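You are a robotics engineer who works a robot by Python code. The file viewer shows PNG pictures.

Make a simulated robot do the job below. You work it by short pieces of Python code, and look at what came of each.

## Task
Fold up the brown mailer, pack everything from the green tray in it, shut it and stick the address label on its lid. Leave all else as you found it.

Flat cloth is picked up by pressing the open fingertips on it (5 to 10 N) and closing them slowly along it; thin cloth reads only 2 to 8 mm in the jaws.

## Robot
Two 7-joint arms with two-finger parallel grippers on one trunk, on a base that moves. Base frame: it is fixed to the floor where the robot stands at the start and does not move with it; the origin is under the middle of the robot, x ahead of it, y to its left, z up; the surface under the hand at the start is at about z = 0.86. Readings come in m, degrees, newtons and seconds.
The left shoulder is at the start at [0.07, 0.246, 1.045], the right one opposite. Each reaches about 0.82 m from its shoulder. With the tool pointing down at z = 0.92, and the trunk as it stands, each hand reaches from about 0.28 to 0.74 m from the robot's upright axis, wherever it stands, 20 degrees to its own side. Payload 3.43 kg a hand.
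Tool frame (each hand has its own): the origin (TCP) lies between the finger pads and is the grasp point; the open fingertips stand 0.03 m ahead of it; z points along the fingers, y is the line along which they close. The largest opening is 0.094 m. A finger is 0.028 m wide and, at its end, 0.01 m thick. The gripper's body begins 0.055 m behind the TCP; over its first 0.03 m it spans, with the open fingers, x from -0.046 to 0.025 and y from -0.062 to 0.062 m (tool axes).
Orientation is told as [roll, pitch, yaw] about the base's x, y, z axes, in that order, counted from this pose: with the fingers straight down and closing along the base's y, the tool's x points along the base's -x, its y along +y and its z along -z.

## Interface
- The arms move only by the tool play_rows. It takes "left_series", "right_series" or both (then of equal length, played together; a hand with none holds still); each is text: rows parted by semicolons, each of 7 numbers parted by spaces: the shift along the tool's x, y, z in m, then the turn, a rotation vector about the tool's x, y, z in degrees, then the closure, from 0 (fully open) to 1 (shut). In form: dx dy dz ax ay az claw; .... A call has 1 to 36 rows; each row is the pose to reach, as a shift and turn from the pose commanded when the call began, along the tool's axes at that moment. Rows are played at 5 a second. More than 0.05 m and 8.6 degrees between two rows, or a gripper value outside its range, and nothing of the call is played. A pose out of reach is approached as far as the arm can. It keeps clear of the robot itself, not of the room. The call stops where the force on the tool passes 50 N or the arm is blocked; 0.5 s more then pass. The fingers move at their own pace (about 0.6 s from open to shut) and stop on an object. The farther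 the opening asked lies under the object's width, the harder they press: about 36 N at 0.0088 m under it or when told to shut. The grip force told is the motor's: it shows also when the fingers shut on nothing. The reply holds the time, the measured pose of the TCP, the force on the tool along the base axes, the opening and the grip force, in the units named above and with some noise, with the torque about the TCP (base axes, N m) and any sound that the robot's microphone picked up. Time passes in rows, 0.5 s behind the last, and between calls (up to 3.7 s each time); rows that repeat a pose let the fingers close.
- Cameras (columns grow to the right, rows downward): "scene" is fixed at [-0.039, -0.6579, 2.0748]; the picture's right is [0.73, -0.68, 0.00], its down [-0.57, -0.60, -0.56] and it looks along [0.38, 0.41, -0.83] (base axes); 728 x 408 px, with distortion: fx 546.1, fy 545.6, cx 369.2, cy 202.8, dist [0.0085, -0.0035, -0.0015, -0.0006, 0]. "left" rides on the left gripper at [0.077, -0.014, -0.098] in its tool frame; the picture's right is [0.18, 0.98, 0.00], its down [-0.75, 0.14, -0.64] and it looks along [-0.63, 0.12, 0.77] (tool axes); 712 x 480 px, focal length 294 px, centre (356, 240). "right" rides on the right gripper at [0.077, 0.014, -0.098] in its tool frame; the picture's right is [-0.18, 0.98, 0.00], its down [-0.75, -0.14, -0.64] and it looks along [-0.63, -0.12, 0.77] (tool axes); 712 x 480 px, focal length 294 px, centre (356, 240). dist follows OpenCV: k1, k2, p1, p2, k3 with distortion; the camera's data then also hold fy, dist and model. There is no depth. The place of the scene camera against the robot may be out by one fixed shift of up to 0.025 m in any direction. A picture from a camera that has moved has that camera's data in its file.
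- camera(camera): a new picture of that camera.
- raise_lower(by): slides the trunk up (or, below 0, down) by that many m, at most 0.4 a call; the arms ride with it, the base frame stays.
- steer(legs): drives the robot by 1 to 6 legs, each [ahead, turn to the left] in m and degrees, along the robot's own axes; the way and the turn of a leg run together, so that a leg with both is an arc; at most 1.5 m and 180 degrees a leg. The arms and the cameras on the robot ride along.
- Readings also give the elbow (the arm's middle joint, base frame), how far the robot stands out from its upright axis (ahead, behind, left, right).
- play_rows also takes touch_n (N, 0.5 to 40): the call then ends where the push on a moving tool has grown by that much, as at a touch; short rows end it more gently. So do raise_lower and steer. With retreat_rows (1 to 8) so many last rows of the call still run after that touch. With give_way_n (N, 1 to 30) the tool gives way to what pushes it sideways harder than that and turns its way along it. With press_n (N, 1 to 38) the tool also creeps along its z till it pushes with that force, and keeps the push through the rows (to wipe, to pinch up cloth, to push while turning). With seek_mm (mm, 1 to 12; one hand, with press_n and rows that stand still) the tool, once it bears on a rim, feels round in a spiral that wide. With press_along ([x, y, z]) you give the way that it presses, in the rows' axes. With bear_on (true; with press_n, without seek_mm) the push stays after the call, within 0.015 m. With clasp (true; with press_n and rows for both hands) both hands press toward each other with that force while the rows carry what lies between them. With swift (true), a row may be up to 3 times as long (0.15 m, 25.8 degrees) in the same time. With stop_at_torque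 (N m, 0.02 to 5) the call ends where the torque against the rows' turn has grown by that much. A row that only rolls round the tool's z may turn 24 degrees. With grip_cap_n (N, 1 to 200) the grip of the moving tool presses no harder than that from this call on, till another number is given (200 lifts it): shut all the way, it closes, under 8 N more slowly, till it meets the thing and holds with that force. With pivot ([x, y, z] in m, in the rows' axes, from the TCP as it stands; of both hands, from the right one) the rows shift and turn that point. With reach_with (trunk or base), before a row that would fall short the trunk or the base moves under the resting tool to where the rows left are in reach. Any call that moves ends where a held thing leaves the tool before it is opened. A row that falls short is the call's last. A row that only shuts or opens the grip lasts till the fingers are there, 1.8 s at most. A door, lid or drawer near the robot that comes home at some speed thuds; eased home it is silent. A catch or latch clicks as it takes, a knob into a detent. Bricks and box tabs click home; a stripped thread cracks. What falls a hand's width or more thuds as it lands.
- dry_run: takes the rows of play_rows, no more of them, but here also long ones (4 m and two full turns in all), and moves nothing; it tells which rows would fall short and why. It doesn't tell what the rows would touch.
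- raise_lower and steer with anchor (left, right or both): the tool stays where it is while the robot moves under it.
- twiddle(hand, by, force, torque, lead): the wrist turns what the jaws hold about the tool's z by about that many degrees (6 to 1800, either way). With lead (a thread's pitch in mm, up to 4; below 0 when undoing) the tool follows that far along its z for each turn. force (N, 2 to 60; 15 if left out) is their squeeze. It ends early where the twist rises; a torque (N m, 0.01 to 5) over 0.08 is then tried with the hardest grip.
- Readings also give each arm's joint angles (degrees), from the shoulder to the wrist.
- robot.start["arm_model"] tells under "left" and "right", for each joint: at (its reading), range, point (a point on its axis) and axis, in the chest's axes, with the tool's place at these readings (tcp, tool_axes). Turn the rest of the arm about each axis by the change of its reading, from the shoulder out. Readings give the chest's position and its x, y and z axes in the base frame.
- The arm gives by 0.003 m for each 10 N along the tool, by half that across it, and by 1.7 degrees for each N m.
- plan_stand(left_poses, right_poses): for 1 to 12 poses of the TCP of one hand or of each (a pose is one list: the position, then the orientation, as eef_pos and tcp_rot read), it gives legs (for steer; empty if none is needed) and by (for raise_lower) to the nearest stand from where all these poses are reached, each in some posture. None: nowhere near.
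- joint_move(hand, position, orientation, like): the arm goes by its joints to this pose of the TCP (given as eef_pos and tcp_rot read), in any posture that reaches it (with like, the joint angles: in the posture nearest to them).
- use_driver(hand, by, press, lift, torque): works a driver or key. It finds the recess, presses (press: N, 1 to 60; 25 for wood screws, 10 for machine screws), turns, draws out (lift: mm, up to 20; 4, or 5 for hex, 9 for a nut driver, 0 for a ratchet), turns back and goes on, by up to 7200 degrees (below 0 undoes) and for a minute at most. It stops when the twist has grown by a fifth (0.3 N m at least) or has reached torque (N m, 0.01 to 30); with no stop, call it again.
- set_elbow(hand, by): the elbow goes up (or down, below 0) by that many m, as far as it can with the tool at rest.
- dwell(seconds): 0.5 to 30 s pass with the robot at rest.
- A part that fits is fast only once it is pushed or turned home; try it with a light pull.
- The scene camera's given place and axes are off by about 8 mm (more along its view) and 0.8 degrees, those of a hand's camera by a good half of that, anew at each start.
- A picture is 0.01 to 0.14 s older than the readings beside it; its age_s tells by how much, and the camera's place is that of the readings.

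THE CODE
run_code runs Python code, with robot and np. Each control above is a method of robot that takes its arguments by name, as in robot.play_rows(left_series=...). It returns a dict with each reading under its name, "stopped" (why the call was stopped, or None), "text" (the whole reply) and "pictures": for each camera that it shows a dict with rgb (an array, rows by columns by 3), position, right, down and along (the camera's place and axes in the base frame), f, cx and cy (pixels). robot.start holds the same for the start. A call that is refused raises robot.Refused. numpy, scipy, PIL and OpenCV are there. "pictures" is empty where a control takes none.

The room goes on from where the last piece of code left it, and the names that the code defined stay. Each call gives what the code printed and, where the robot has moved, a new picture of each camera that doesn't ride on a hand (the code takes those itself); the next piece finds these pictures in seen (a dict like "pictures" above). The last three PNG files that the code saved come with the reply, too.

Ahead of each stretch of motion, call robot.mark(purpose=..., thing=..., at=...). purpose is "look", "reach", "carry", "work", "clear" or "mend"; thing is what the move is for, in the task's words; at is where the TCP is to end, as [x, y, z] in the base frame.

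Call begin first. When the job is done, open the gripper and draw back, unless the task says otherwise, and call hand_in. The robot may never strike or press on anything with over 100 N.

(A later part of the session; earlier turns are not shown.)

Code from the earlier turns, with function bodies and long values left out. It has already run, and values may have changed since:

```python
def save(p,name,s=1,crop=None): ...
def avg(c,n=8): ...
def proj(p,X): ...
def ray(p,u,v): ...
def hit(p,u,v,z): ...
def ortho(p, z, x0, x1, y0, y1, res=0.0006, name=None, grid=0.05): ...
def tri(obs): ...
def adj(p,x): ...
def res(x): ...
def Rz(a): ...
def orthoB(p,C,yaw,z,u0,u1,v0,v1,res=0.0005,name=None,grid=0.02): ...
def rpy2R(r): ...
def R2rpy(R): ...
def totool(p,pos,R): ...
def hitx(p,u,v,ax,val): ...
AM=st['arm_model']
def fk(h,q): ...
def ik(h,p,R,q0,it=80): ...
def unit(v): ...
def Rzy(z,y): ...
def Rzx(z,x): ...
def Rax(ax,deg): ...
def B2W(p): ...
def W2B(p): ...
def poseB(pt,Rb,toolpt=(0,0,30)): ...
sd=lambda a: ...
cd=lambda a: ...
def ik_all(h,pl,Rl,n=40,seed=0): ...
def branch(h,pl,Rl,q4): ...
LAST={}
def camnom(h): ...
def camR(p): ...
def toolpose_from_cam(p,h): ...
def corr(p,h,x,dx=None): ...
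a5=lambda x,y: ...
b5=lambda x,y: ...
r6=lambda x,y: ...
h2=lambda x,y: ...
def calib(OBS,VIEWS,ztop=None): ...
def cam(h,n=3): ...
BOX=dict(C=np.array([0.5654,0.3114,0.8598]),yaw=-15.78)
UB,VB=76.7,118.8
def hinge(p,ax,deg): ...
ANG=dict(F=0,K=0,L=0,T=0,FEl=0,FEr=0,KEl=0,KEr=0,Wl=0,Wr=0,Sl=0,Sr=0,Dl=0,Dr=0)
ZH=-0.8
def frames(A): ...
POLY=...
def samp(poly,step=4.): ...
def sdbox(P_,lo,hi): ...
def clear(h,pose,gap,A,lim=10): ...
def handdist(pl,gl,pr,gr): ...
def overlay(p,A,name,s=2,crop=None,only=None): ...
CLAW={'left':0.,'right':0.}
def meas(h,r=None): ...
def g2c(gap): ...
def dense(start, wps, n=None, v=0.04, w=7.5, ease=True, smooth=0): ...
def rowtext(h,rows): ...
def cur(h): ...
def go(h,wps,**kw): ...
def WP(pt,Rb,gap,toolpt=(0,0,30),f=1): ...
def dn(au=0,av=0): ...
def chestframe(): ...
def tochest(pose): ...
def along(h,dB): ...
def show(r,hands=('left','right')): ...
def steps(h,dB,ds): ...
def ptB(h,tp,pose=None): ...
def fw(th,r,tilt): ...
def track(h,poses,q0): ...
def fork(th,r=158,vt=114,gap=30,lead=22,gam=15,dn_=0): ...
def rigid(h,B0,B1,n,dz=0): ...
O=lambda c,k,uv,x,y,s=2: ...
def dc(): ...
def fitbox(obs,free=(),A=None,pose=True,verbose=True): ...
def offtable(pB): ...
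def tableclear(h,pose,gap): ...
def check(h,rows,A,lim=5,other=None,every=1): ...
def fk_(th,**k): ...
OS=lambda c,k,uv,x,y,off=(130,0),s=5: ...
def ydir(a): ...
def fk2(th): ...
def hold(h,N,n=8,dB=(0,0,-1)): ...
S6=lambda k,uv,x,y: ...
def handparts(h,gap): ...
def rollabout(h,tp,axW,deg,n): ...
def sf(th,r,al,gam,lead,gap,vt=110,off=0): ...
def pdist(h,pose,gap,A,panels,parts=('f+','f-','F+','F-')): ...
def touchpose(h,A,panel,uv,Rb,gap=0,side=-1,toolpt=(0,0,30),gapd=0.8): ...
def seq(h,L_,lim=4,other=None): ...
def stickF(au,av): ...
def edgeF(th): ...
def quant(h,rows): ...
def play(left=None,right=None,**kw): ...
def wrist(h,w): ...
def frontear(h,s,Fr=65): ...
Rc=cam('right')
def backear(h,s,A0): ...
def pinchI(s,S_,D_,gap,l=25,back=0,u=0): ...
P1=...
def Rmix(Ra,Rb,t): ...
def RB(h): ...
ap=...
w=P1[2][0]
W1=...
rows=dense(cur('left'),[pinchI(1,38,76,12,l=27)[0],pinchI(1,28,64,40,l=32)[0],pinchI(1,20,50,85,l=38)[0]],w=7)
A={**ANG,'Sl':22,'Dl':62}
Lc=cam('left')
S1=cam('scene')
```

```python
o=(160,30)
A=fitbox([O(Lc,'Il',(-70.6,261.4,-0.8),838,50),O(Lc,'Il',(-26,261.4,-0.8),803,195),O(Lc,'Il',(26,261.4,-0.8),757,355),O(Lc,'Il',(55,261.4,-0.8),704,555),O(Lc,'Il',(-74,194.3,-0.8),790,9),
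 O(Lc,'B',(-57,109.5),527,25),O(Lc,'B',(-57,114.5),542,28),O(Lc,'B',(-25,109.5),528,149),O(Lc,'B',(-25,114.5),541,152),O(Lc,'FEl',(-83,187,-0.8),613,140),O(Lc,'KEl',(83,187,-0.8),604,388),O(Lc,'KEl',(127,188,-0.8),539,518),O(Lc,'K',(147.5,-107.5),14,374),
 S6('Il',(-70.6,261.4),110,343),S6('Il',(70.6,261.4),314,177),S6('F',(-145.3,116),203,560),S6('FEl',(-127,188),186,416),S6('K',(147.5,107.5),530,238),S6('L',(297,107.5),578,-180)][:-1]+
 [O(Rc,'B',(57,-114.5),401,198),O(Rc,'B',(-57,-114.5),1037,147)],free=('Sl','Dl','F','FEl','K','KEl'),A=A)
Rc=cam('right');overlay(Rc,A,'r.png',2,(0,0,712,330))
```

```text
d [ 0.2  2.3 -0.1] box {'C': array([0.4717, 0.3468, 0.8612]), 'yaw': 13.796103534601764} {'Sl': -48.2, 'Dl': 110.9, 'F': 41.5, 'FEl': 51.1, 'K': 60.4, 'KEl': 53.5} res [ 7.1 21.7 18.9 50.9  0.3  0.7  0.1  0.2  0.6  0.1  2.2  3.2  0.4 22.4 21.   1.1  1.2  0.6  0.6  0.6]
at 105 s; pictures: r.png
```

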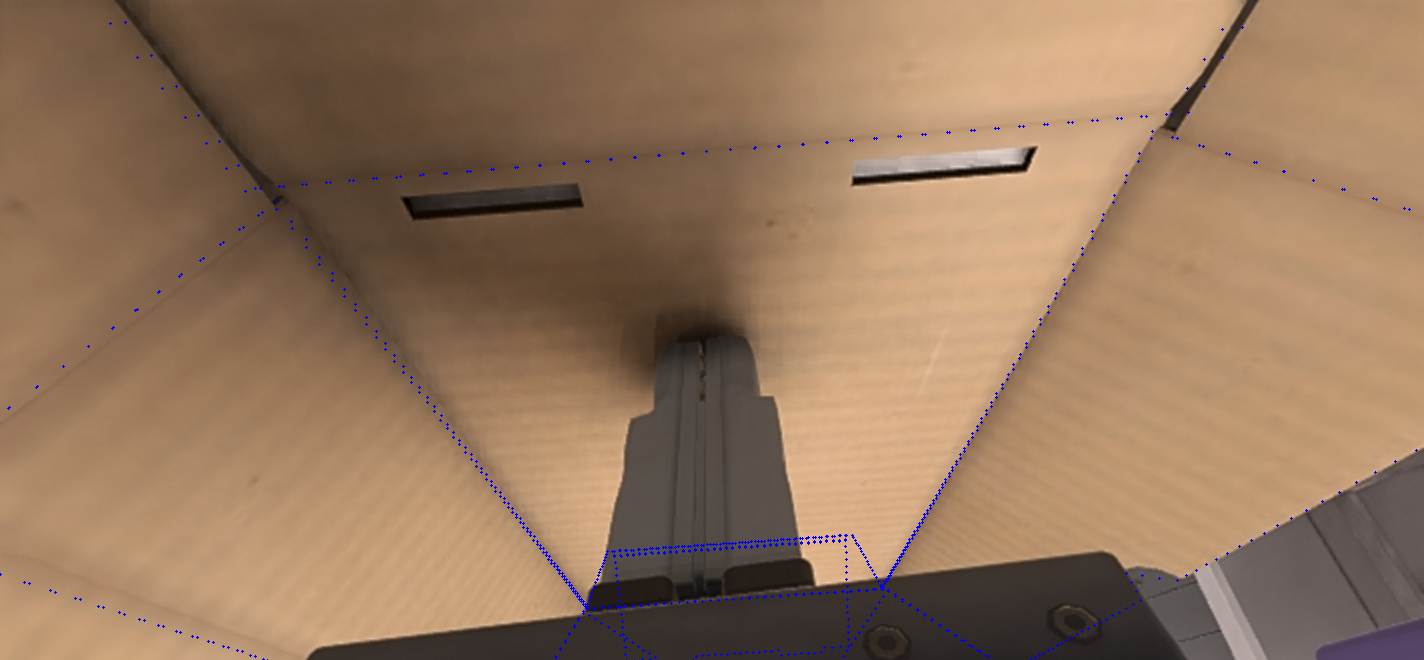

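```python
A=fitbox([O(Lc,'Il',(-70.6,261.4,-0.8),838,50),O(Lc,'Il',(-74,194.3,-0.8),790,9),S6('Il',(-70.6,261.4),110,343),S6('Il',(70.6,261.4),314,177),O(Lc,'Il',(-54,262.5,-0.8),803,190),O(Lc,'Il',(-26,261.4,-0.8),757,355),O(Lc,'Il',(27,262.5,-0.8),704,555)],free=('Sl','Dl'),A={**A,'Sl':18,'Dl':57},pose=False)
ANG.update(A);ANG['L']=2;print(ANG)
def pinchF(F_,gap,r=24,v=-58,back=0,tilt=None,av=0):
    Rk=Rax((0,1,0),F_);tip=np.array([-UB,v,ZH])+Rk@np.array([-(r+back),0,0])
    t=90-F_ if tilt is None else tilt
    return WP(tip,Rzy(dn(t,av),(-cd(t),0,-sd(t))),gap)
F0=ANG['F']
RP=[WP((-5,-60,30),Rzy(dn(5,16),(-1,0,0)),0),WP((-75,-58,85),Rzy(dn(28,5),(-1,0,0)),20),WP((-135,-58,75),Rzy(dn(42,0),(-1,0,0)),44),pinchF(F0,44,back=52,tilt=45),pinchF(F0,40,tilt=45)]
rr=dense(cur('right'),RP);check('right',rr,ANG,7)
up=[pinchF(f,0) for f in (45,55,65,75,85,90)]
seq('right',[(w,{**ANG,'F':f}) for w,f in zip(up,(45,55,65,75,85,90))],6)
print([wrist('right',w) for w in (rr[-3],rr[-1],up[-1])],offtable((-77,-58,0)))
play(right=rr+[w[:3] for w in up],dry=True)
```

```text
d [ 0.2 -0.8  0.1] box {'C': array([0.4717, 0.3468, 0.8612]), 'yaw': 13.796103534601764} {'Sl': 16.3, 'Dl': 53.9} res [1.4 2.2 0.3 1.3 0.2 0.4 0.5]
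{'F': 41.5, 'K': 60.4, 'L': 2, 'T': 0, 'FEl': 51.1, 'FEr': 0, 'KEl': 53.5, 'KEr': 0, 'Wl': 0, 'Wr': 0, 'Sl': 16.3, 'Sr': 0, 'Dl': 53.9, 'Dr': 0}
0 [  1. -61.   2.] [(-1.2, 'f+', 'B'), (-0.8, 'f-', 'B')] (-1.8, 'f+') 
10 [-95. -58.  15.] [] (0.7, 'f+') 
0 [-94 -58  16] [(-2.0, 'F+', 'F'), (-2.0, 'F-', 'F'), (-0.0, 'f+', 'F'), (-0.0, 'f-', 'F')]  
1 [-90 -58  19] [(-2.0, 'F+', 'F'), (-2.0, 'F-', 'F'), (0.0, 'f+', 'F'), (-0.0, 'f-', 'F')]  
2 [-87 -58  21] [(-2.0, 'F+', 'F'), (-2.0, 'F-', 'F'), (-0.0, 'f+', 'F'), (0.0, 'f-', 'F')]  
3 [-83 -58  22] [(-2.0, 'F+', 'F'), (-2.0, 'F-', 'F'), (-0.0, 'f+', 'F'), (0.0, 'f-', 'F')]  
4 [-79 -58  23] [(-2.0, 'F+', 'F'), (-2.0, 'F-', 'F'), (0.0, 'f+', 'F'), (-0.0, 'f-', 'F')]  
5 [-77 -58  23] [(-2.0, 'F+', 'F'), (-2.0, 'F-', 'F'), (-0.0, 'f+', 'F'), (0.0, 'f-', 'F')]  
[(array([ 0.26, -0.14,  0.01]), 0.22), (array([ 0.29, -0.14, -0.01]), 0.25), (array([ 0.47, -0.13,  0.06]), 0.42)] -27.6
dry 17 rows: right hand would fall short: row 8, 9, 10, 11, 12 (row 8: joint 4 at its end (1 is at the shoulder); short by 0.019 m and 4.0 degrees; another posture of the arm reaches the last pose; with reach_with the robot looks for a place from which the rows are in reach)
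at 105 s; pictures: scene
```

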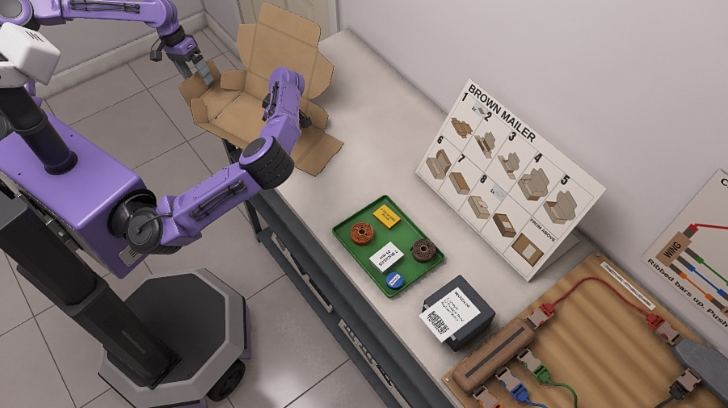

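```python
RP=[WP((-3,-60,28),Rzy(dn(4,16),(-1,0,0)),0),WP((-60,-58,72),Rzy(dn(18,5),(-1,0,0)),40),pinchF(65,74,r=28,back=38),pinchF(65,74,r=28)]
rr=dense(cur('right'),RP);check('right',rr,ANG,5)
print([wrist('right',w)[1] for w in rr])
up=[pinchF(f,0,r=28) for f in (65,75,85,90)]
play(right=rr+[w[:3] for w in up],dry=True)
```

```text
0 [  1. -61.   2.] [(-1.2, 'f+', 'B'), (-0.8, 'f-', 'B')] (-1.7, 'f+') 
[0.48, 0.47, 0.44, 0.4, 0.36, 0.31, 0.31, 0.32]
dry 12 rows: every row is in reach
at 105 s; pictures: scene
```

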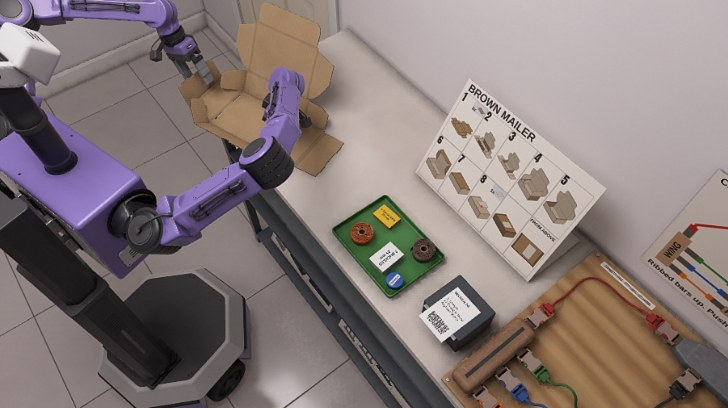

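```python
robot.mark(purpose='reach',thing='brown mailer, front wall',at=RP[-1][0].tolist())
play(right=dense(cur('right'),RP[:3],v=0.03),sync=0.7)
play(right=dense(cur('right'),RP[3:],v=0.02))
Rc=cam('right');overlay(Rc,ANG,'r.png',2,(0,0,712,330))
```

```text
t 107.3 stopped: None
  >> stops so far: 1, the hardest at 82 N
  left tipB [  0.9 198.1  62.2] [-19.9   0.2  14. ] F_B [-0.1  0.7  0.2] T [-0.02, 0.04, -0.01] gap 0.0852 0.0 q [132, 40, 50, 97, -24, -75, 62]
  right tipB [-105.2  -62.1   57.9] [-24.    0.2 103.9] F_B [ 0.3 -0.1  1.2] T [-0.02, 0.0, 0.03] gap 0.074 0.0 q [160, 31, 37, 133, -56, -55, -3]
  err right [-0.6 -3.4 -1.2] [-0.44  0.9   0.08]
t 108.7 stopped: None
  >> stops so far: 1, the hardest at 82 N
  left tipB [  0.9 198.2  62.1] [-19.9   0.2  14. ] F_B [0.8 1.2 0. ] T [0.0, 0.01, -0.02] gap 0.0852 0.0 q [132, 40, 50, 97, -24, -75, 62]
  right tipB [-88.7 -58.6  24.8] [-24.3   0.1 104.1] F_B [-0.2 -1.1  0.5] T [0.0, 0.04, 0.0] gap 0.074 0.1 q [152, 30, 38, 131, -67, -54, 3]
  err right [-0.2 -0.  -0.6] [-0.3   0.67  0.23]
at 109 s; pictures: scene, r.png
```

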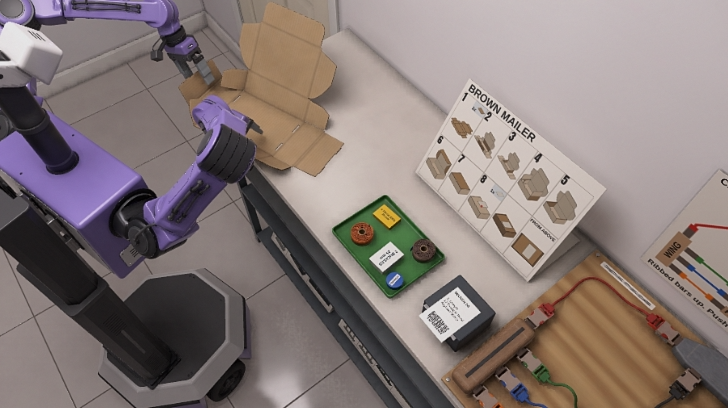

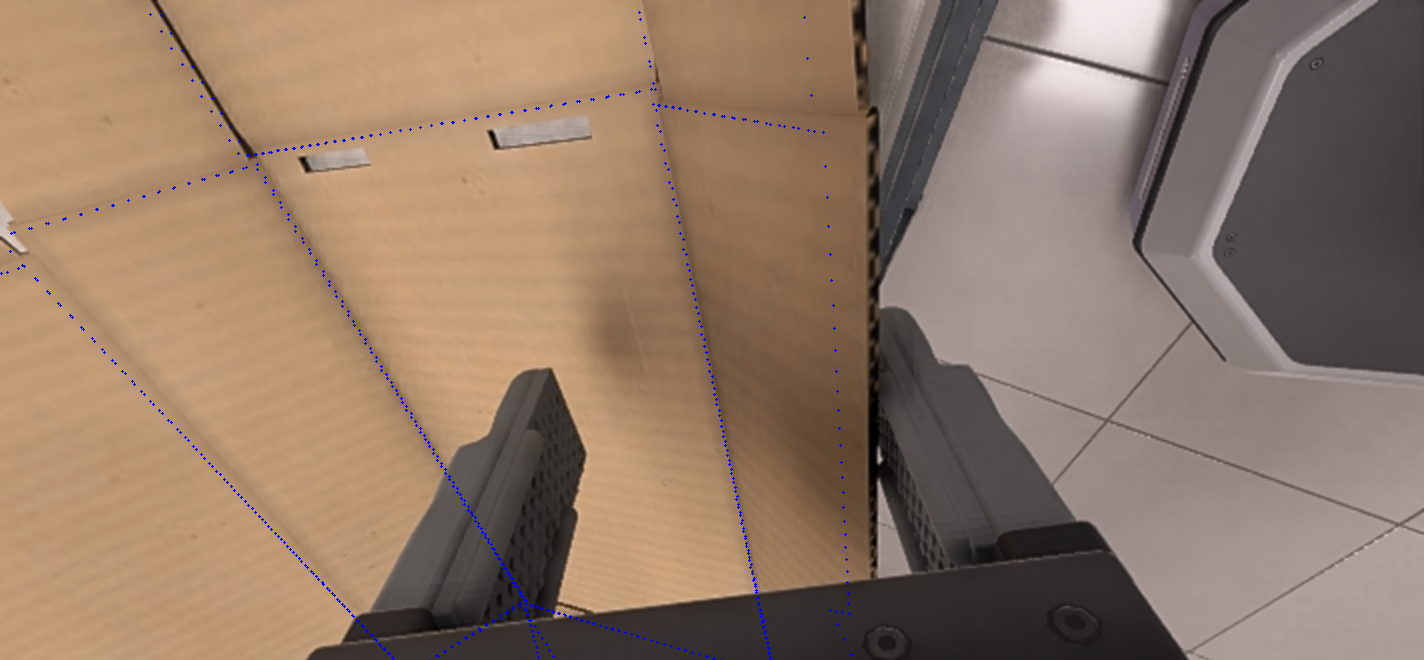

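```python
robot.mark(purpose='work',thing='brown mailer, front wall',at=up[-1][0].tolist())
cl=[pinchF(65,g,r=28)[:3] for g in (60,45,30,15,0)]
play(right=cl)
Rc=cam('right');overlay(Rc,{**ANG,'F':65},'r.png',2,(0,0,712,330))
```

```text
t 110.4 stopped: None
  >> left_mean force: [-0.01, 0.07, 0.09]
  >> right_mean force: [1.66, 0.51, 6.0]
  >> stops so far: 1, the hardest at 82 N
  left tipB [ -0.6 198.3  61.5] [-19.9   0.2  14. ] F_B [-0.8 -0.1  0. ] T [0.0, 0.01, 0.01] gap 0.0852 0.1 q [131, 40, 50, 97, -24, -75, 62]
  right tipB [-87.4 -56.5  31.4] [-26.3   0.4 104.2] F_B [ 3.5  1.1 12.9] T [0.0, -0.77, 0.01] gap 0.0067 29.3 q [153, 30, 38, 132, -68, -53, 4]
  err right [1.4 1.7 5.9] [-0.03 -1.37  0.38]
at 110 s; pictures: scene, r.png
```

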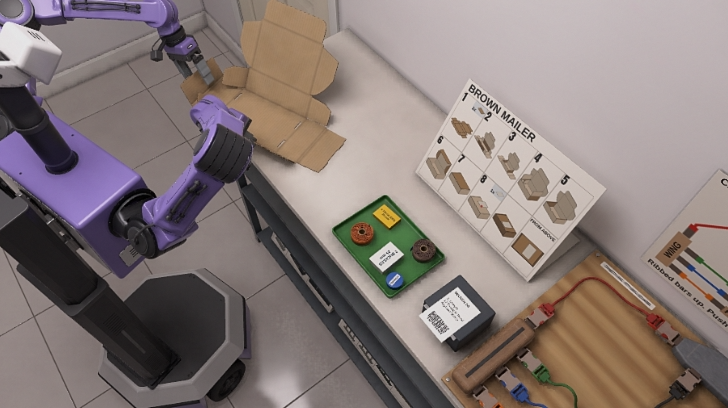

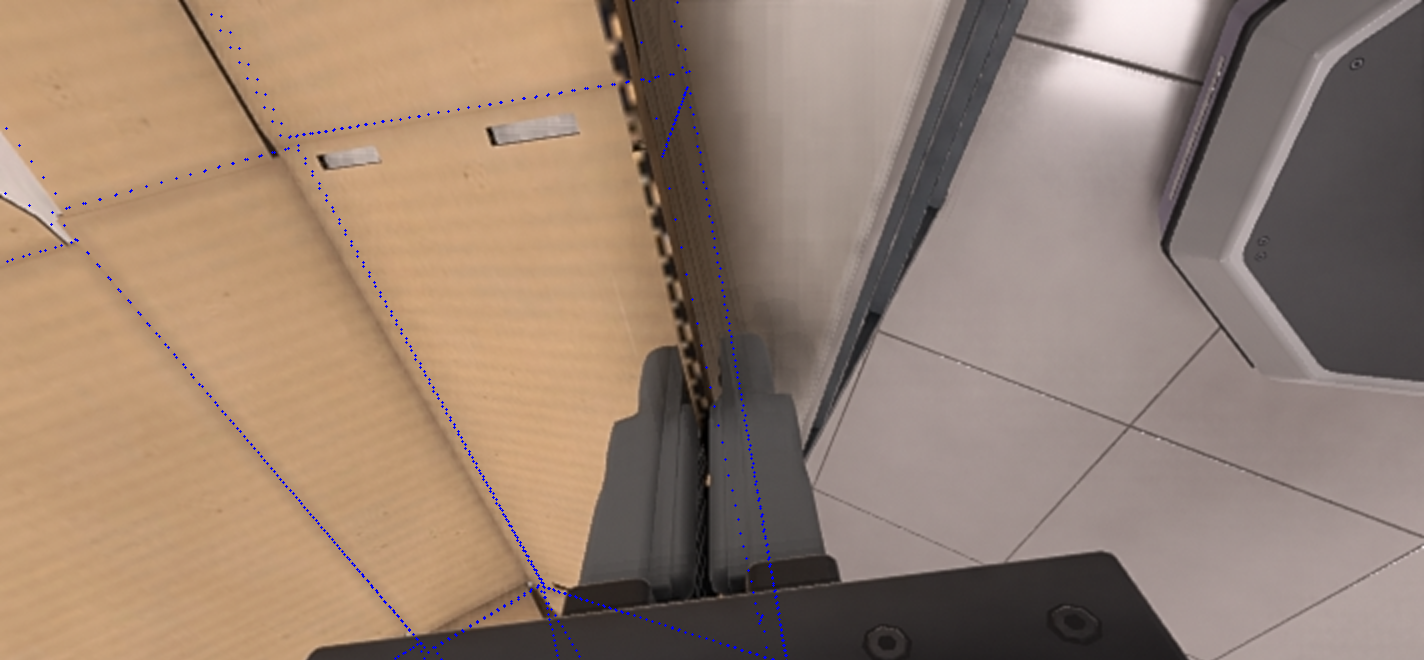

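```python
Lc=cam('left');overlay(Lc,{**ANG,'F':58},'l.png',2,(150,0,562,330))
A=fitbox([O(Rc,'B',(57,-114.5),316,155),O(Rc,'B',(57,-109.5),324,170),O(Rc,'B',(25,-109.5),382,163),O(Rc,'B',(-25,-114.5),486,127),O(Rc,'B',(-25,-109.5),492,147),O(Rc,'B',(-57,-109.5),580,134),O(Rc,'B',(-57,-114.5),575,113),O(Rc,'K',(147.5,-107.5),76,246),O(Rc,'F',(-145.3,-116,-0.8),641,152),O(Rc,'B',(77,116),531,583)],free=('F','K'),A={**ANG,'F':60})
m=meas('right');print(ptB('right',(0,0,30),m),ptB('right',(0,0,0),m))
```

```text
d [12.   4.2  0.8] box {'C': array([0.4837, 0.3511, 0.8612]), 'yaw': 14.623108253164746} {'F': 58.3, 'K': 52.1} res [1.  1.  0.3 0.4 0.8 1.2 0.3 0.8 2.2 1. ]
[-100.005   -56.1546   30.7808] [-113.3031  -55.8801   57.671 ]
at 110 s; pictures: l.png
```

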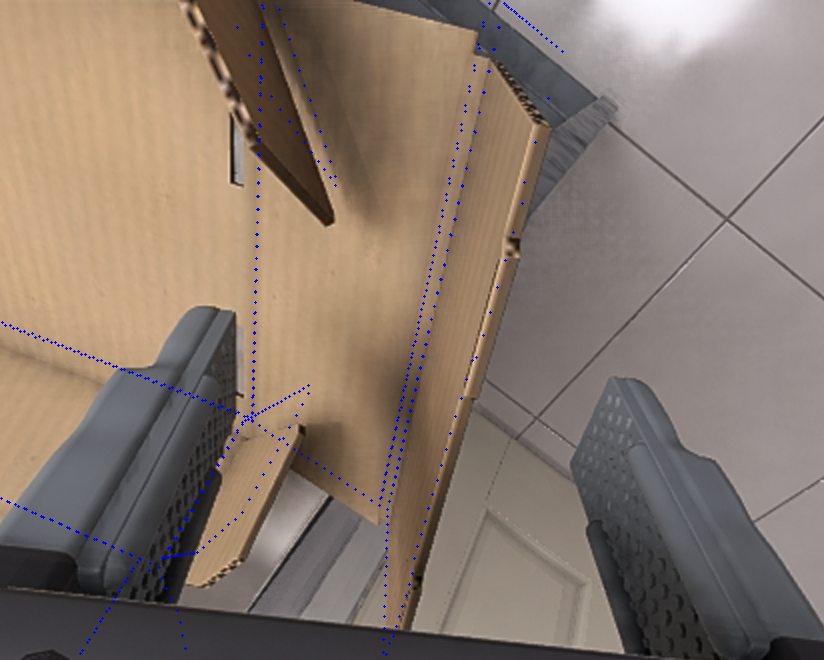

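```python
ANG.update(F=58,K=52)
p,R,c=cur('right')
robot.mark(purpose='work',thing='brown mailer, front wall',at=pinchF(90,0,r=16)[0].tolist())
m=meas('right');mid=(m[0]*0.8+p*0.2,R,g2c(15))
w1=pinchF(65,15,r=16,v=-56)
rows=[mid,mid]+dense(mid,[w1],v=0.008,ease=False)+[w1[:3]]+[(w1[0],w1[1],1.0)]*2
play(right=rows,sync=0)
rows=dense(cur('right'),[pinchF(f,0,r=15.5,v=-56) for f in (70,75,80,85,90,92)],w=5)
play(right=rows,sync=0)
A={**ANG,'F':90}
Rc=cam('right');overlay(Rc,A,'r.png',2,(0,0,500,330));Lc=cam('left');overlay(Lc,A,'l.png',2,(150,0,562,330))
```

```text
t 112.3 stopped: None
  >> left_mean force: [-0.11, 0.01, 0.07]
  >> right_mean force: [1.36, 0.73, 9.97]
  >> stops so far: 1, the hardest at 82 N
  left tipB [-10.6 197.1  61.7] [-19.9   0.2  14. ] F_B [ 0.2 -0.3  0. ] T [0.03, -0.02, 0.02] gap 0.0852 0.1 q [131, 40, 50, 97, -24, -75, 62]
  right tipB [-81.7 -56.2  18.3] [-25.9   0.1 104.7] F_B [ 3.2 -0.  11.9] T [0.14, -0.46, 0.01] gap 0.0073 36.3 q [150, 28, 37, 128, -70, -51, 2]
  err right [1.1 0.4 4.8] [ 0.11 -0.92  0.1 ]
t 114.3 stopped: None
  >> stops so far: 1, the hardest at 82 N
  left tipB [-11.1 196.7  62.2] [-19.9   0.1  14. ] F_B [ 0.7 -0.2 -0.3] T [-0.01, 0.05, 0.0] gap 0.0852 0.1 q [132, 40, 50, 97, -24, -75, 62]
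  right tipB [-74.6 -55.8  23.4] [  0.6   0.  104.9] F_B [ 3.7 -4.5 19.2] T [0.12, -0.45, -0.02] gap 0.0072 36.2 q [136, 26, 45, 103, -29, -78, -21]
  err right [1.1 1.  8.4] [ 0.33 -1.38  0.27]
at 114 s; pictures: scene, r.png, l.png
```

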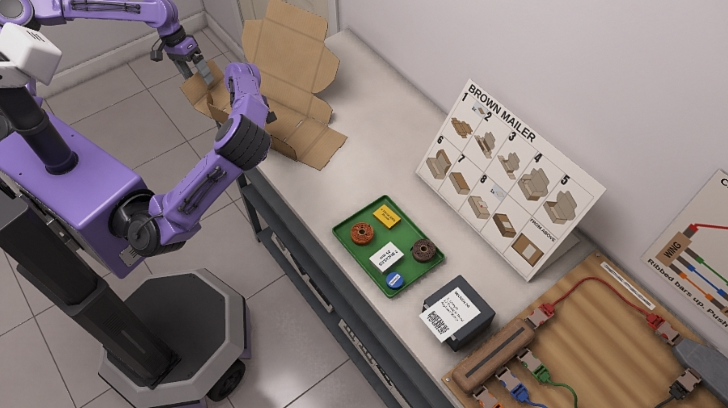

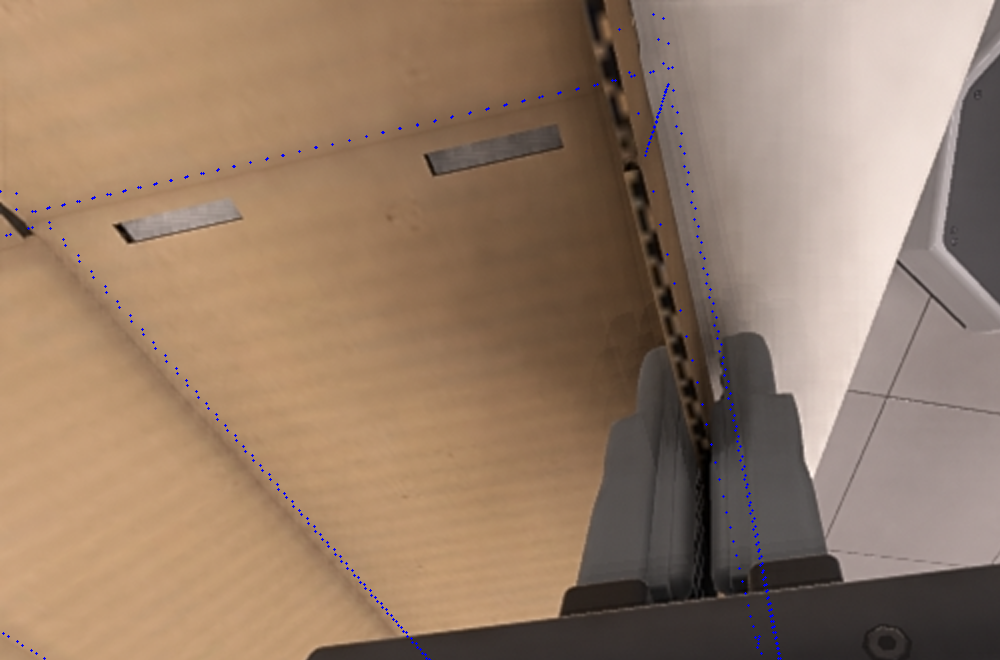

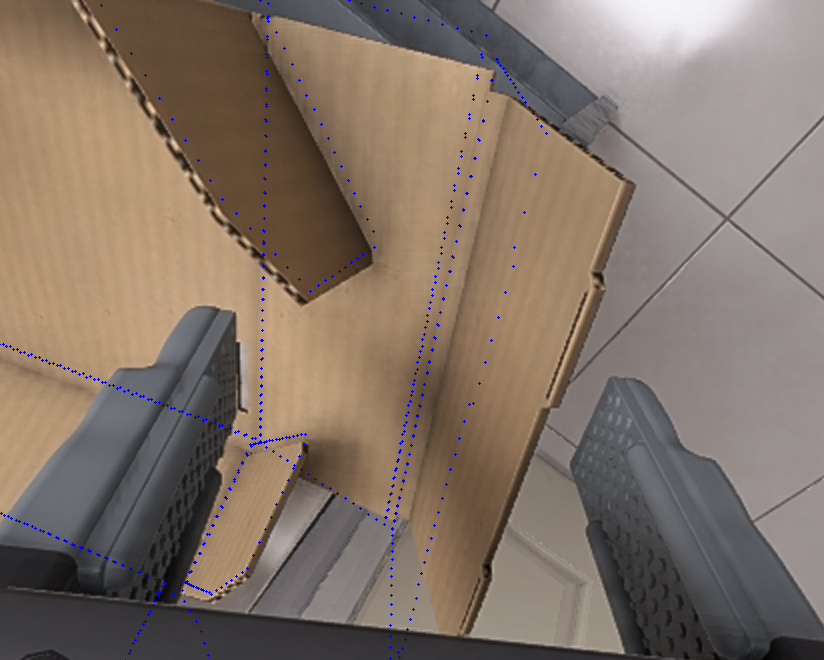

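```python
O3=lambda c,k,uv,x,y,ox:(c,k,uv,(ox+x/2,y/2))
A=fitbox([O(Rc,'B',(57,-114.5),112,224),O(Rc,'B',(57,-109.5),127,244),O(Rc,'B',(25,-109.5),244,219),O(Rc,'B',(-25,-114.5),424,154),O(Rc,'B',(-25,-109.5),433,177),O(Rc,'B',(-57,-109.5),564,148),O(Rc,'B',(-57,-114.5),558,124),O(Rc,'F',(-145.3,-116,-0.8),630,170),
 O3(Lc,'Sl',(-77.5,187.8),493,70,150),O3(Lc,'Il',(-70.6,261.4,-0.8),629,184,150),O3(Lc,'Il',(-26,261.4,-0.8),548,408,150),O3(Lc,'FEl',(-127,188,-0.8),305,302,150),O3(Lc,'FEl',(-84,188,-0.8),372,262,150),O3(Lc,'KEl',(83,187,-0.8),304,446,150),O3(Lc,'KEl',(127,188,-0.8),246,573,150),O3(Lc,'B',(57,114.5),247,412,150)],free=('F','Sl','Dl','FEl','K','KEl'),A={**A,'Sl':4})
ANG.update(A);print([offtable((u,v,0)) for u,v in [(14,190),(-14,190),(14,200),(0,119)]])
def strad(s,vo,zo,tilt,gap,u=0,f=1):
    # outer pad's tip edge at (|v|=vo,z=zo); tilt: lean of the hand outward from upright
    Rb=Rzx((0,-s*sd(tilt),-cd(tilt)),(-1,0,0))
    return WP((u,s*vo,zo),Rb,gap,(0,s*gap/2,30),f)
def onwall(s,S_,r,tilt,gap,u=0,f=1): return strad(s,VB+r*cd(S_)+0.8*sd(S_),ZH+r*sd(S_)-0.8*cd(S_),tilt,gap,u,f)
Q2=[(strad(1,215,-4,58,94),8,62),(strad(1,194,-3,62,94),8,62),(strad(1,191,10,62,94),12,62),(onwall(1,20,64,62,94),21,62),(onwall(1,35,57,60,94),35,62),(onwall(1,50,55,58,94),50,62),(onwall(1,65,55,55,94),65,70),(onwall(1,78,55,52,94),78,80),(onwall(1,89,55,48,94),89,89)]
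seq('left',[(w,{**ANG,'Sl':S_,'Dl':54,'F':F_,'FEl':max(51,S_),'KEl':max(53,S_)}) for w,S_,F_ in Q2],9,meas('right')+(1,))
```

```text
d [6.7 1.5 0.1] box {'C': array([0.4904, 0.3526, 0.8612]), 'yaw': 14.735335292572472} {'F': 86.9, 'Sl': 5.4, 'Dl': 53.7, 'FEl': 49.0, 'K': 55.1, 'KEl': 53.4} res [0.7 0.2 0.6 0.1 0.9 0.9 0.2 1.2 0.5 0.7 1.4 0.7 0.9 1.3 0.8 0.2]
[np.float64(15.8), np.float64(6.1), np.float64(25.2), np.float64(-55.7)]
0 [  0 190  36] []  
1 [  0 172  38] []  
2 [  0 169  51] [(5.9, 'f+', 'Ml'), (5.9, 'f+', 'Sl'), (6.6, 'f+', 'Il')]  
3 [  0 157  62] [(1.3, 'f+', 'Ml'), (1.3, 'f+', 'Sl'), (3.5, 'f+', 'Il')]  
4 [  0 142  72] [(1.1, 'f+', 'Sl'), (1.8, 'f+', 'Ml'), (5.3, 'f+', 'Il')]  
5 [  0 130  81] [(1.1, 'f+', 'Sl'), (5.1, 'f+', 'Ml')]  
6 [  0 116  87] [(1.2, 'f+', 'Sl'), (7.7, 'f+', 'Ml'), (8.1, 'f+', 'FEl')]  
7 [  0 102  90] [(0.7, 'f+', 'FEl'), (1.3, 'f+', 'Sl')]  
8 [ 0 89 89] [(1.3, 'f+', 'Sl'), (3.4, 'f+', 'FEl')]
at 114 s; pictures: none, as the robot has not moved
```

```python
print(POLY);print(ANG,BOX,UB,VB,ZH)
print(Q2)
Sa=cam('scene');La=cam('left');Ra=cam('right')
save(Sa,'a.png',2);save(La,'b.png',2);save(Ra,'c.png',2)
```

```text
{'B': [(-76.7, -118.8), (76.7, -118.8), (76.7, 118.8), (-76.7, 118.8)], 'F': [(-76.7, -116), (-76.7, 116), (-145.3, 116), (-145.3, 9), (-136, 0), (-145.3, -9), (-145.3, -116)], 'K': [(76.7, -116), (146.5, -116), (146.5, 116), (76.7, 116)], 'L': [(146.5, -107.5), (297, -107.5), (297, 107.5), (146.5, 107.5)], 'T': [(297, -103), (340, -103), (354, -97), (359.5, -83), (359.5, 83), (354, 97), (340, 103), (297, 103)], 'KEl': [(80, 116), (80, 184), (84, 188), (127, 188), (140, 162), (143, 116)], 'FEl': [(-80, 116), (-80, 184), (-84, 188), (-127, 188), (-140, 162), (-143, 116)], 'Wl': [(148, 107.5), (150, 119), (158, 131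), (172, 144), (190, 156), (211, 167.3), (267.6, 167.3), (289, 107.5)], 'Sl': [(-77.5, 118.8), (77.5, 118.8), (77.5, 187.8), (-77.5, 187.8)], 'Ml': [(-74, 187.8), (74, 187.8), (74, 194.3), (-74, 194.3)], 'Il': [(-74, 194.3), (74, 194.3), (70.6, 261.4), (55, 261.4), (53, 264.2), (28, 264.2), (26, 261.4), (-26, 261.4), (-28, 264.2), (-53, 264.2), (-55, 261.4), (-70.6, 261.4)], 'KEr': [(80, -116), (80, -184), (84, -188), (127, -188), (140, -162), (143, -116)], 'FEr': [(-80, -116), (-80, -184), (-84, -188), (-127, -188), (-140, -162), (-143, -116)], 'Wr': [(148, -107.5), (150, -119), (158, -131), (172, -144), (190, -156), (211, -167.3), (267.6, -167.3), (289, -107.5)], 'Sr': [(-77.5, -118.8), (77.5, -118.8), (77.5, -187.8), (-77.5, -187.8)], 'Mr': [(-74, -187.8), (74, -187.8), (74, -194.3), (-74, -194.3)], 'Ir': [(-74, -194.3), (74, -194.3), (70.6, -261.4), (55, -261.4), (53, -264.2), (28, -264.2), (26, -261.4), (-26, -261.4), (-28, -264.2), (-53, -264.2), (-55, -261.4), (-70.6, -261.4)]}
{'F': 86.9, 'K': 55.1, 'L': 2, 'T': 0, 'FEl': 49.0, 'FEr': 0, 'KEl': 53.4, 'KEr': 0, 'Wl': 0, 'Wr': 0, 'Sl': 5.4, 'Sr': 0, 'Dl': 53.7, 'Dr': 0} {'C': array([0.4904, 0.3526, 0.8612]), 'yaw': 14.735335292572472} 76.7 118.8 -0.8
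[((array([0.4355, 0.561 , 0.913 ]), array([[-0.9671, -0.1348,  0.2157],
       [-0.2544,  0.5125, -0.8202],
       [ 0.    , -0.848 , -0.5299]]), 0.0, 1), 8, 62), ((array([0.4399, 0.5445, 0.9138]), array([[-0.9671, -0.1194,  0.2246],
       [-0.2544,  0.454 , -0.8539],
       [ 0.    , -0.8829, -0.4695]]), 0.0, 1), 8, 62), ((array([0.4407, 0.5416, 0.9268]), array([[-0.9671, -0.1194,  0.2246],
       [-0.2544,  0.454 , -0.8539],
       [ 0.    , -0.8829, -0.4695]]), 0.0, 1), 12, 62), ((array([0.4437, 0.5302, 0.9371]), array([[-0.9671, -0.1194,  0.2246],
       [-0.2544,  0.454 , -0.8539],
       [ 0.    , -0.8829, -0.4695]]), 0.0, 1), 21, 62), ((array([0.4475, 0.5155, 0.9481]), array([[-0.9671, -0.1272,  0.2203],
       [-0.2544,  0.4836, -0.8375],
       [ 0.    , -0.866 , -0.5   ]]), 0.0, 1), 35, 62), ((array([0.4509, 0.5028, 0.9578]), array([[-0.9671, -0.1348,  0.2157],
       [-0.2544,  0.5125, -0.8202],
       [ 0.    , -0.848 , -0.5299]]), 0.0, 1), 50, 62), ((array([0.4547, 0.4883, 0.9656]), array([[-0.9671, -0.1459,  0.2084],
       [-0.2544,  0.5547, -0.7922],
       [ 0.    , -0.8192, -0.5736]]), 0.0, 1), 65, 70), ((array([0.4584, 0.4741, 0.9695]), array([[-0.9671, -0.1566,  0.2004],
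       [-0.2544,  0.5954, -0.7621],
       [ 0.    , -0.788 , -0.6157]]), 0.0, 1), 78, 80), ((array([0.462 , 0.4603, 0.9704]), array([[-0.9671, -0.1702,  0.189 ],
       [-0.2544,  0.6471, -0.7187],
       [ 0.    , -0.7431, -0.6691]]), 0.0, 1), 89, 89)]
at 114 s; pictures: a.png, b.png, c.png
```

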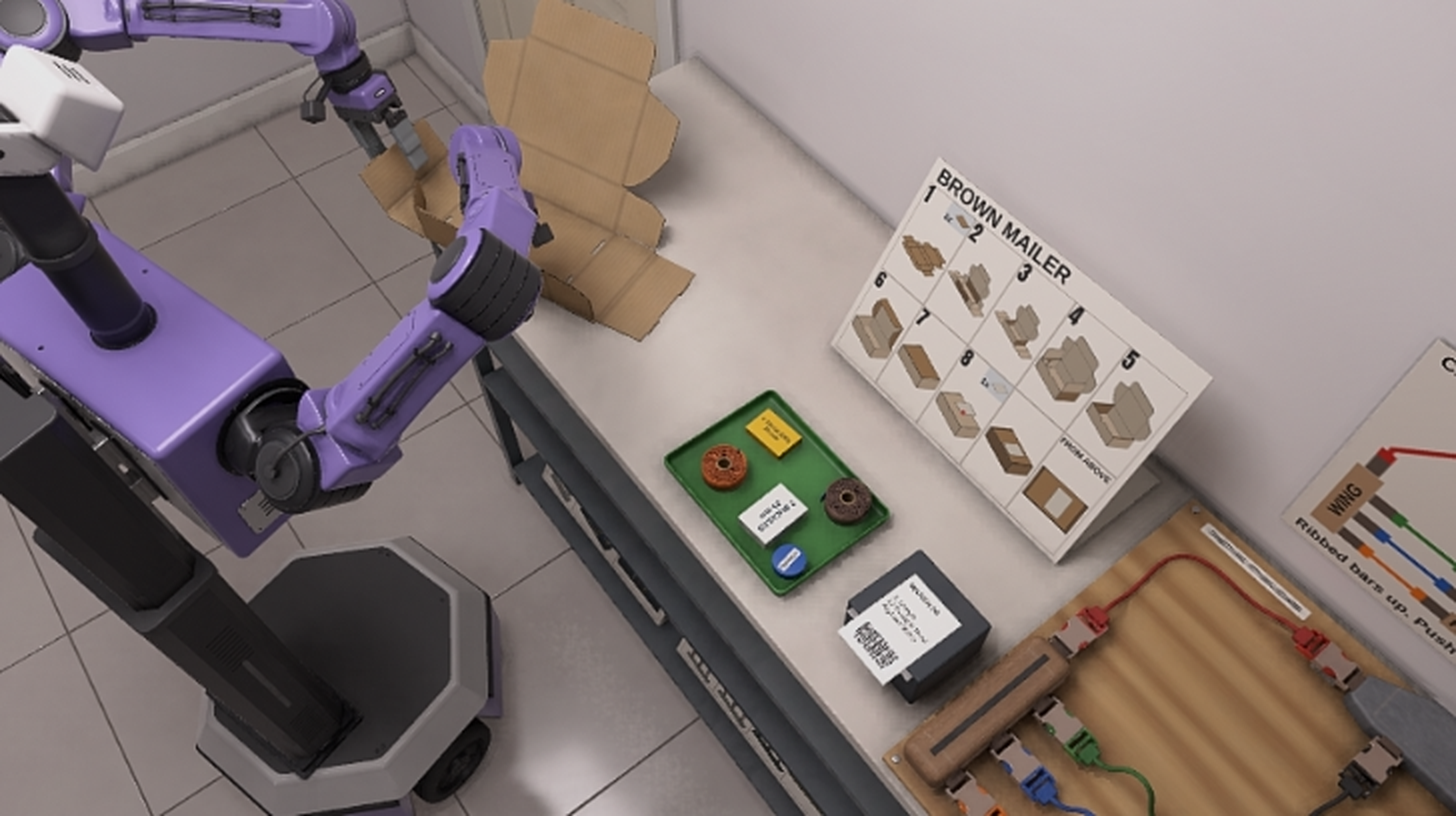

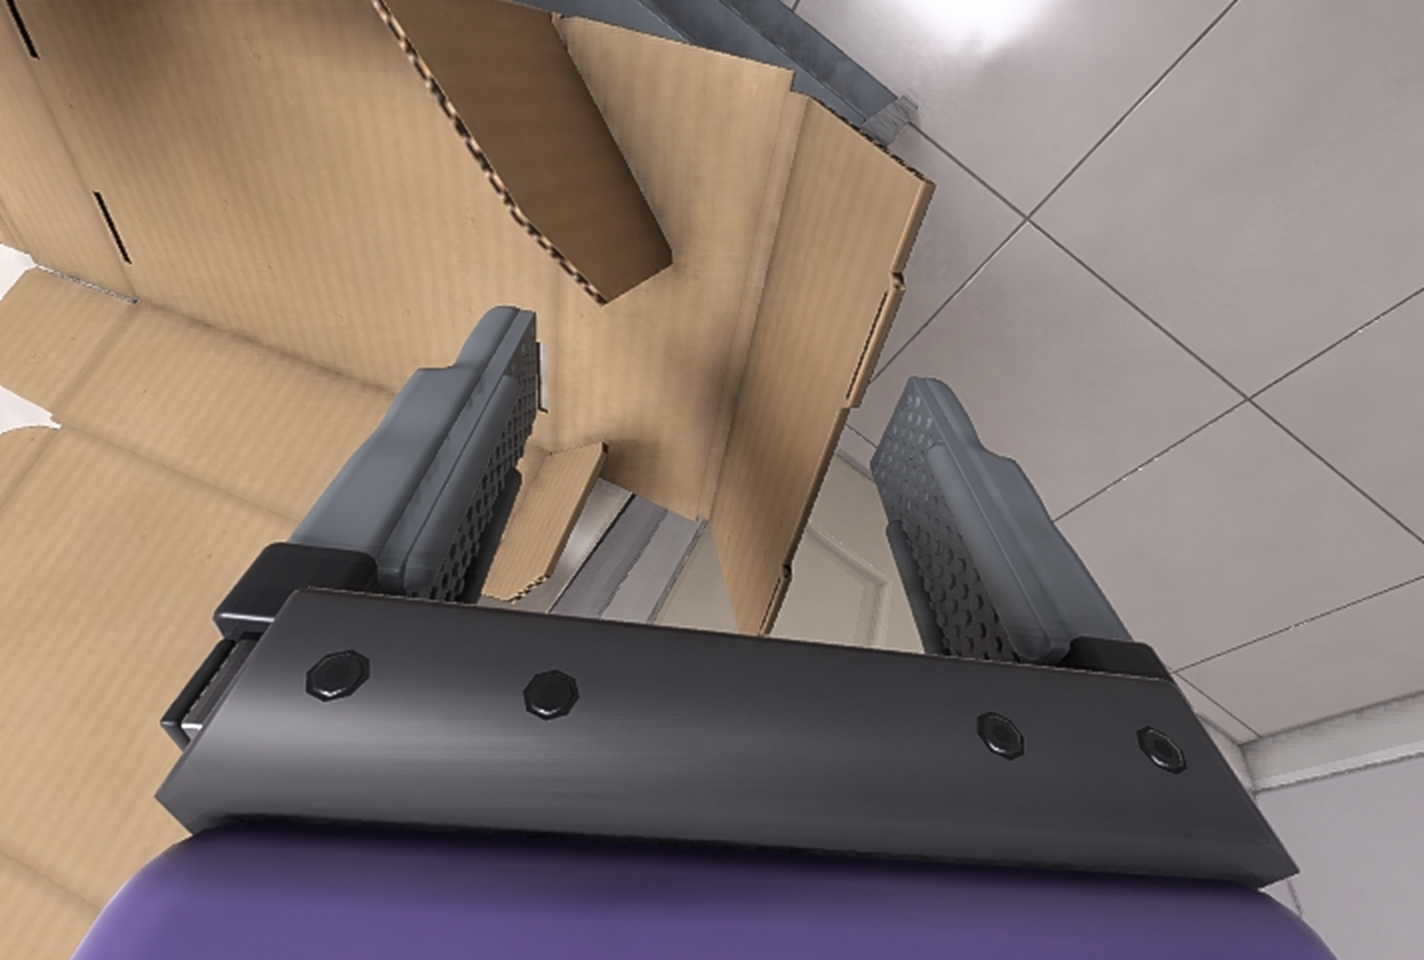

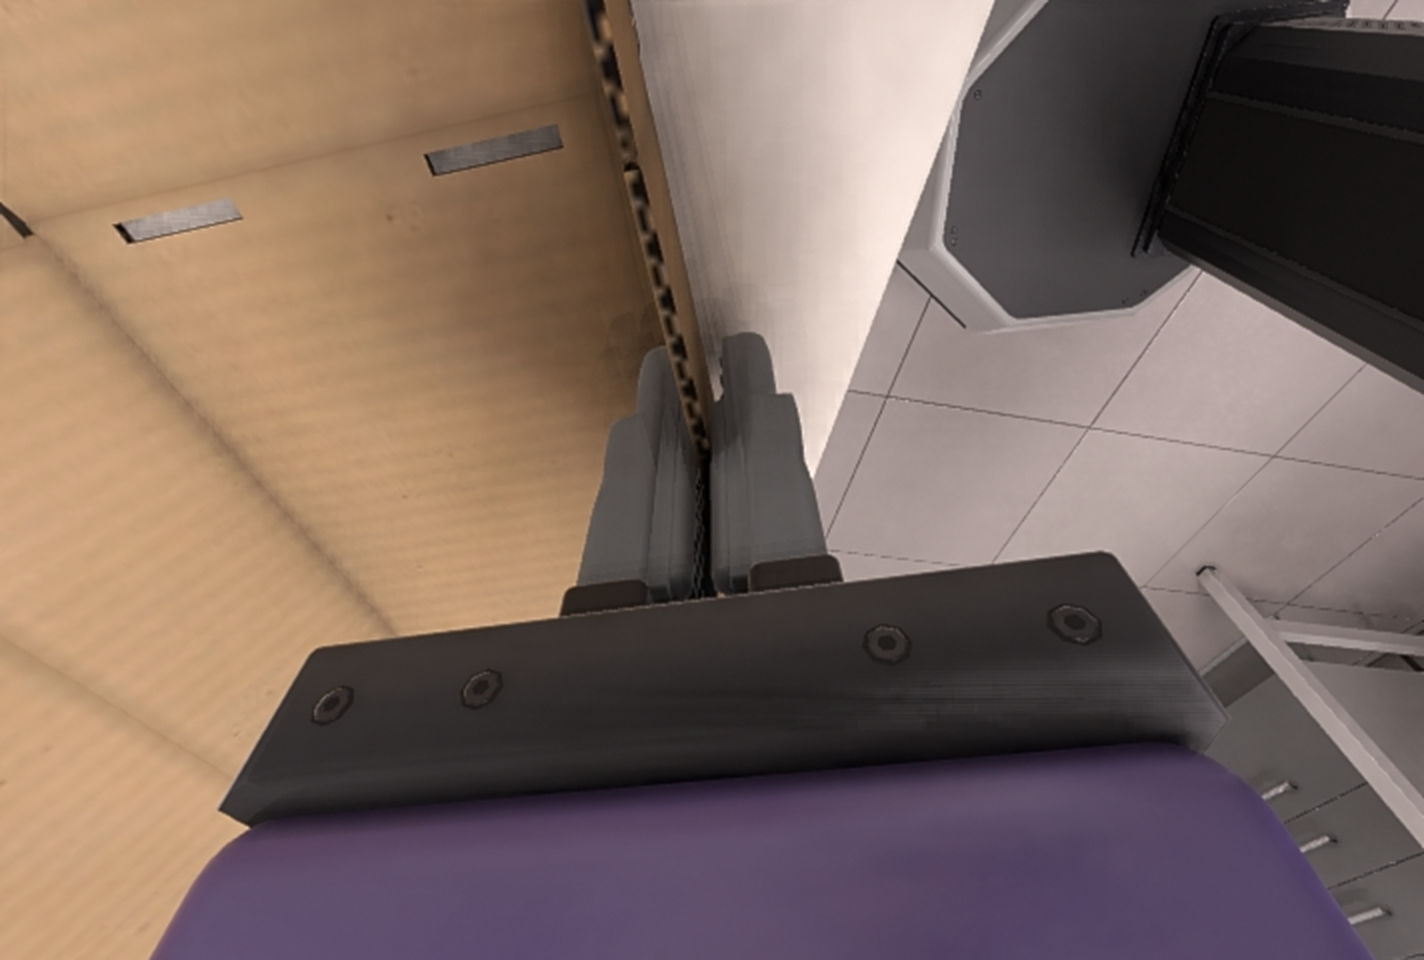

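```python
print(LAST['text'])
print(AM['left']['range'],AM['right']['range'])
for h in ('left','right'): print(h,np.round(ptB(h,(0,0,30)),1),np.round(RB(h),3),CLAW[h])
print([offtable((u,190,0)) for u in (-70,0,55,150)])
```

```text
time: 114.3
left_eef_pos: [0.4209, 0.5485, 0.9516]
left_tcp_rot: [-19.9, 0.1, 14.0]
left_ft_force: [0.7, 0.0, -0.3]
left_wrist_torque: [-0.01, 0.05, 0.0]
left_finger_gap: 0.0852
left_grasp_force: 0.1
left_joint angles: [131.5, 39.5, 50.0, 96.7, -23.6, -75.2, 62.3]
left_elbow: [0.1168, 0.7659, 1.1878]
right_eef_pos: [0.4259, 0.2783, 0.9146]
right_tcp_rot: [0.6, 0.0, 104.9]
right_ft_force: [4.7, -3.4, 19.2]
right_wrist_torque: [0.12, -0.45, -0.02]
right_finger_gap: 0.0072
right_grasp_force: 36.2
right_joint angles: [136.1, 25.8, 44.8, 103.0, -28.6, -78.3, -21.0]
right_elbow: [0.2634, 0.0125, 1.2209]
right joints allow a turn about the tool's z of: [200.0, -210.0]
trunk travel left (down, up): [-0.625, 0.215]
robot x, y, heading: [-0.0674, 0.3165, 10.2]
stands out: [0.578, 0.272, 0.493, 0.429]
chest position: [-0.0691, 0.3126, 1.0442]
chest axes: [[0.9841, 0.1777, 0.0014], [-0.1777, 0.9841, -0.0001], [-0.0014, -0.0002, 1.0]]
stops so far: 1, the hardest at 82 N
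[[-66.0, 170.0], [-23.0, 147.0], [-147.0, 147.0], [2.0, 144.0], [-164.0, 164.0], [-164.0, 164.0], [-172.0, 172.0]] [[-66.0, 170.0], [-23.0, 147.0], [-147.0, 147.0], [2.0, 144.0], [-164.0, 164.0], [-164.0, 164.0], [-172.0, 172.0]]
left [-17.3 198.1  63.1] [[-1.     0.014 -0.005]
 [ 0.015  0.94  -0.342]
 [-0.    -0.342 -0.94 ]] 0.0957446808510638
right [-83.1 -55.6  14.7] [[-0.002 -0.999 -0.035]
 [-1.     0.002  0.   ]
 [ 0.     0.035 -0.999]] 1.0
[np.float64(32.3), np.float64(10.9), np.float64(30.0), np.float64(62.8)]
at 114 s; pictures: none, as the robot has not moved
```

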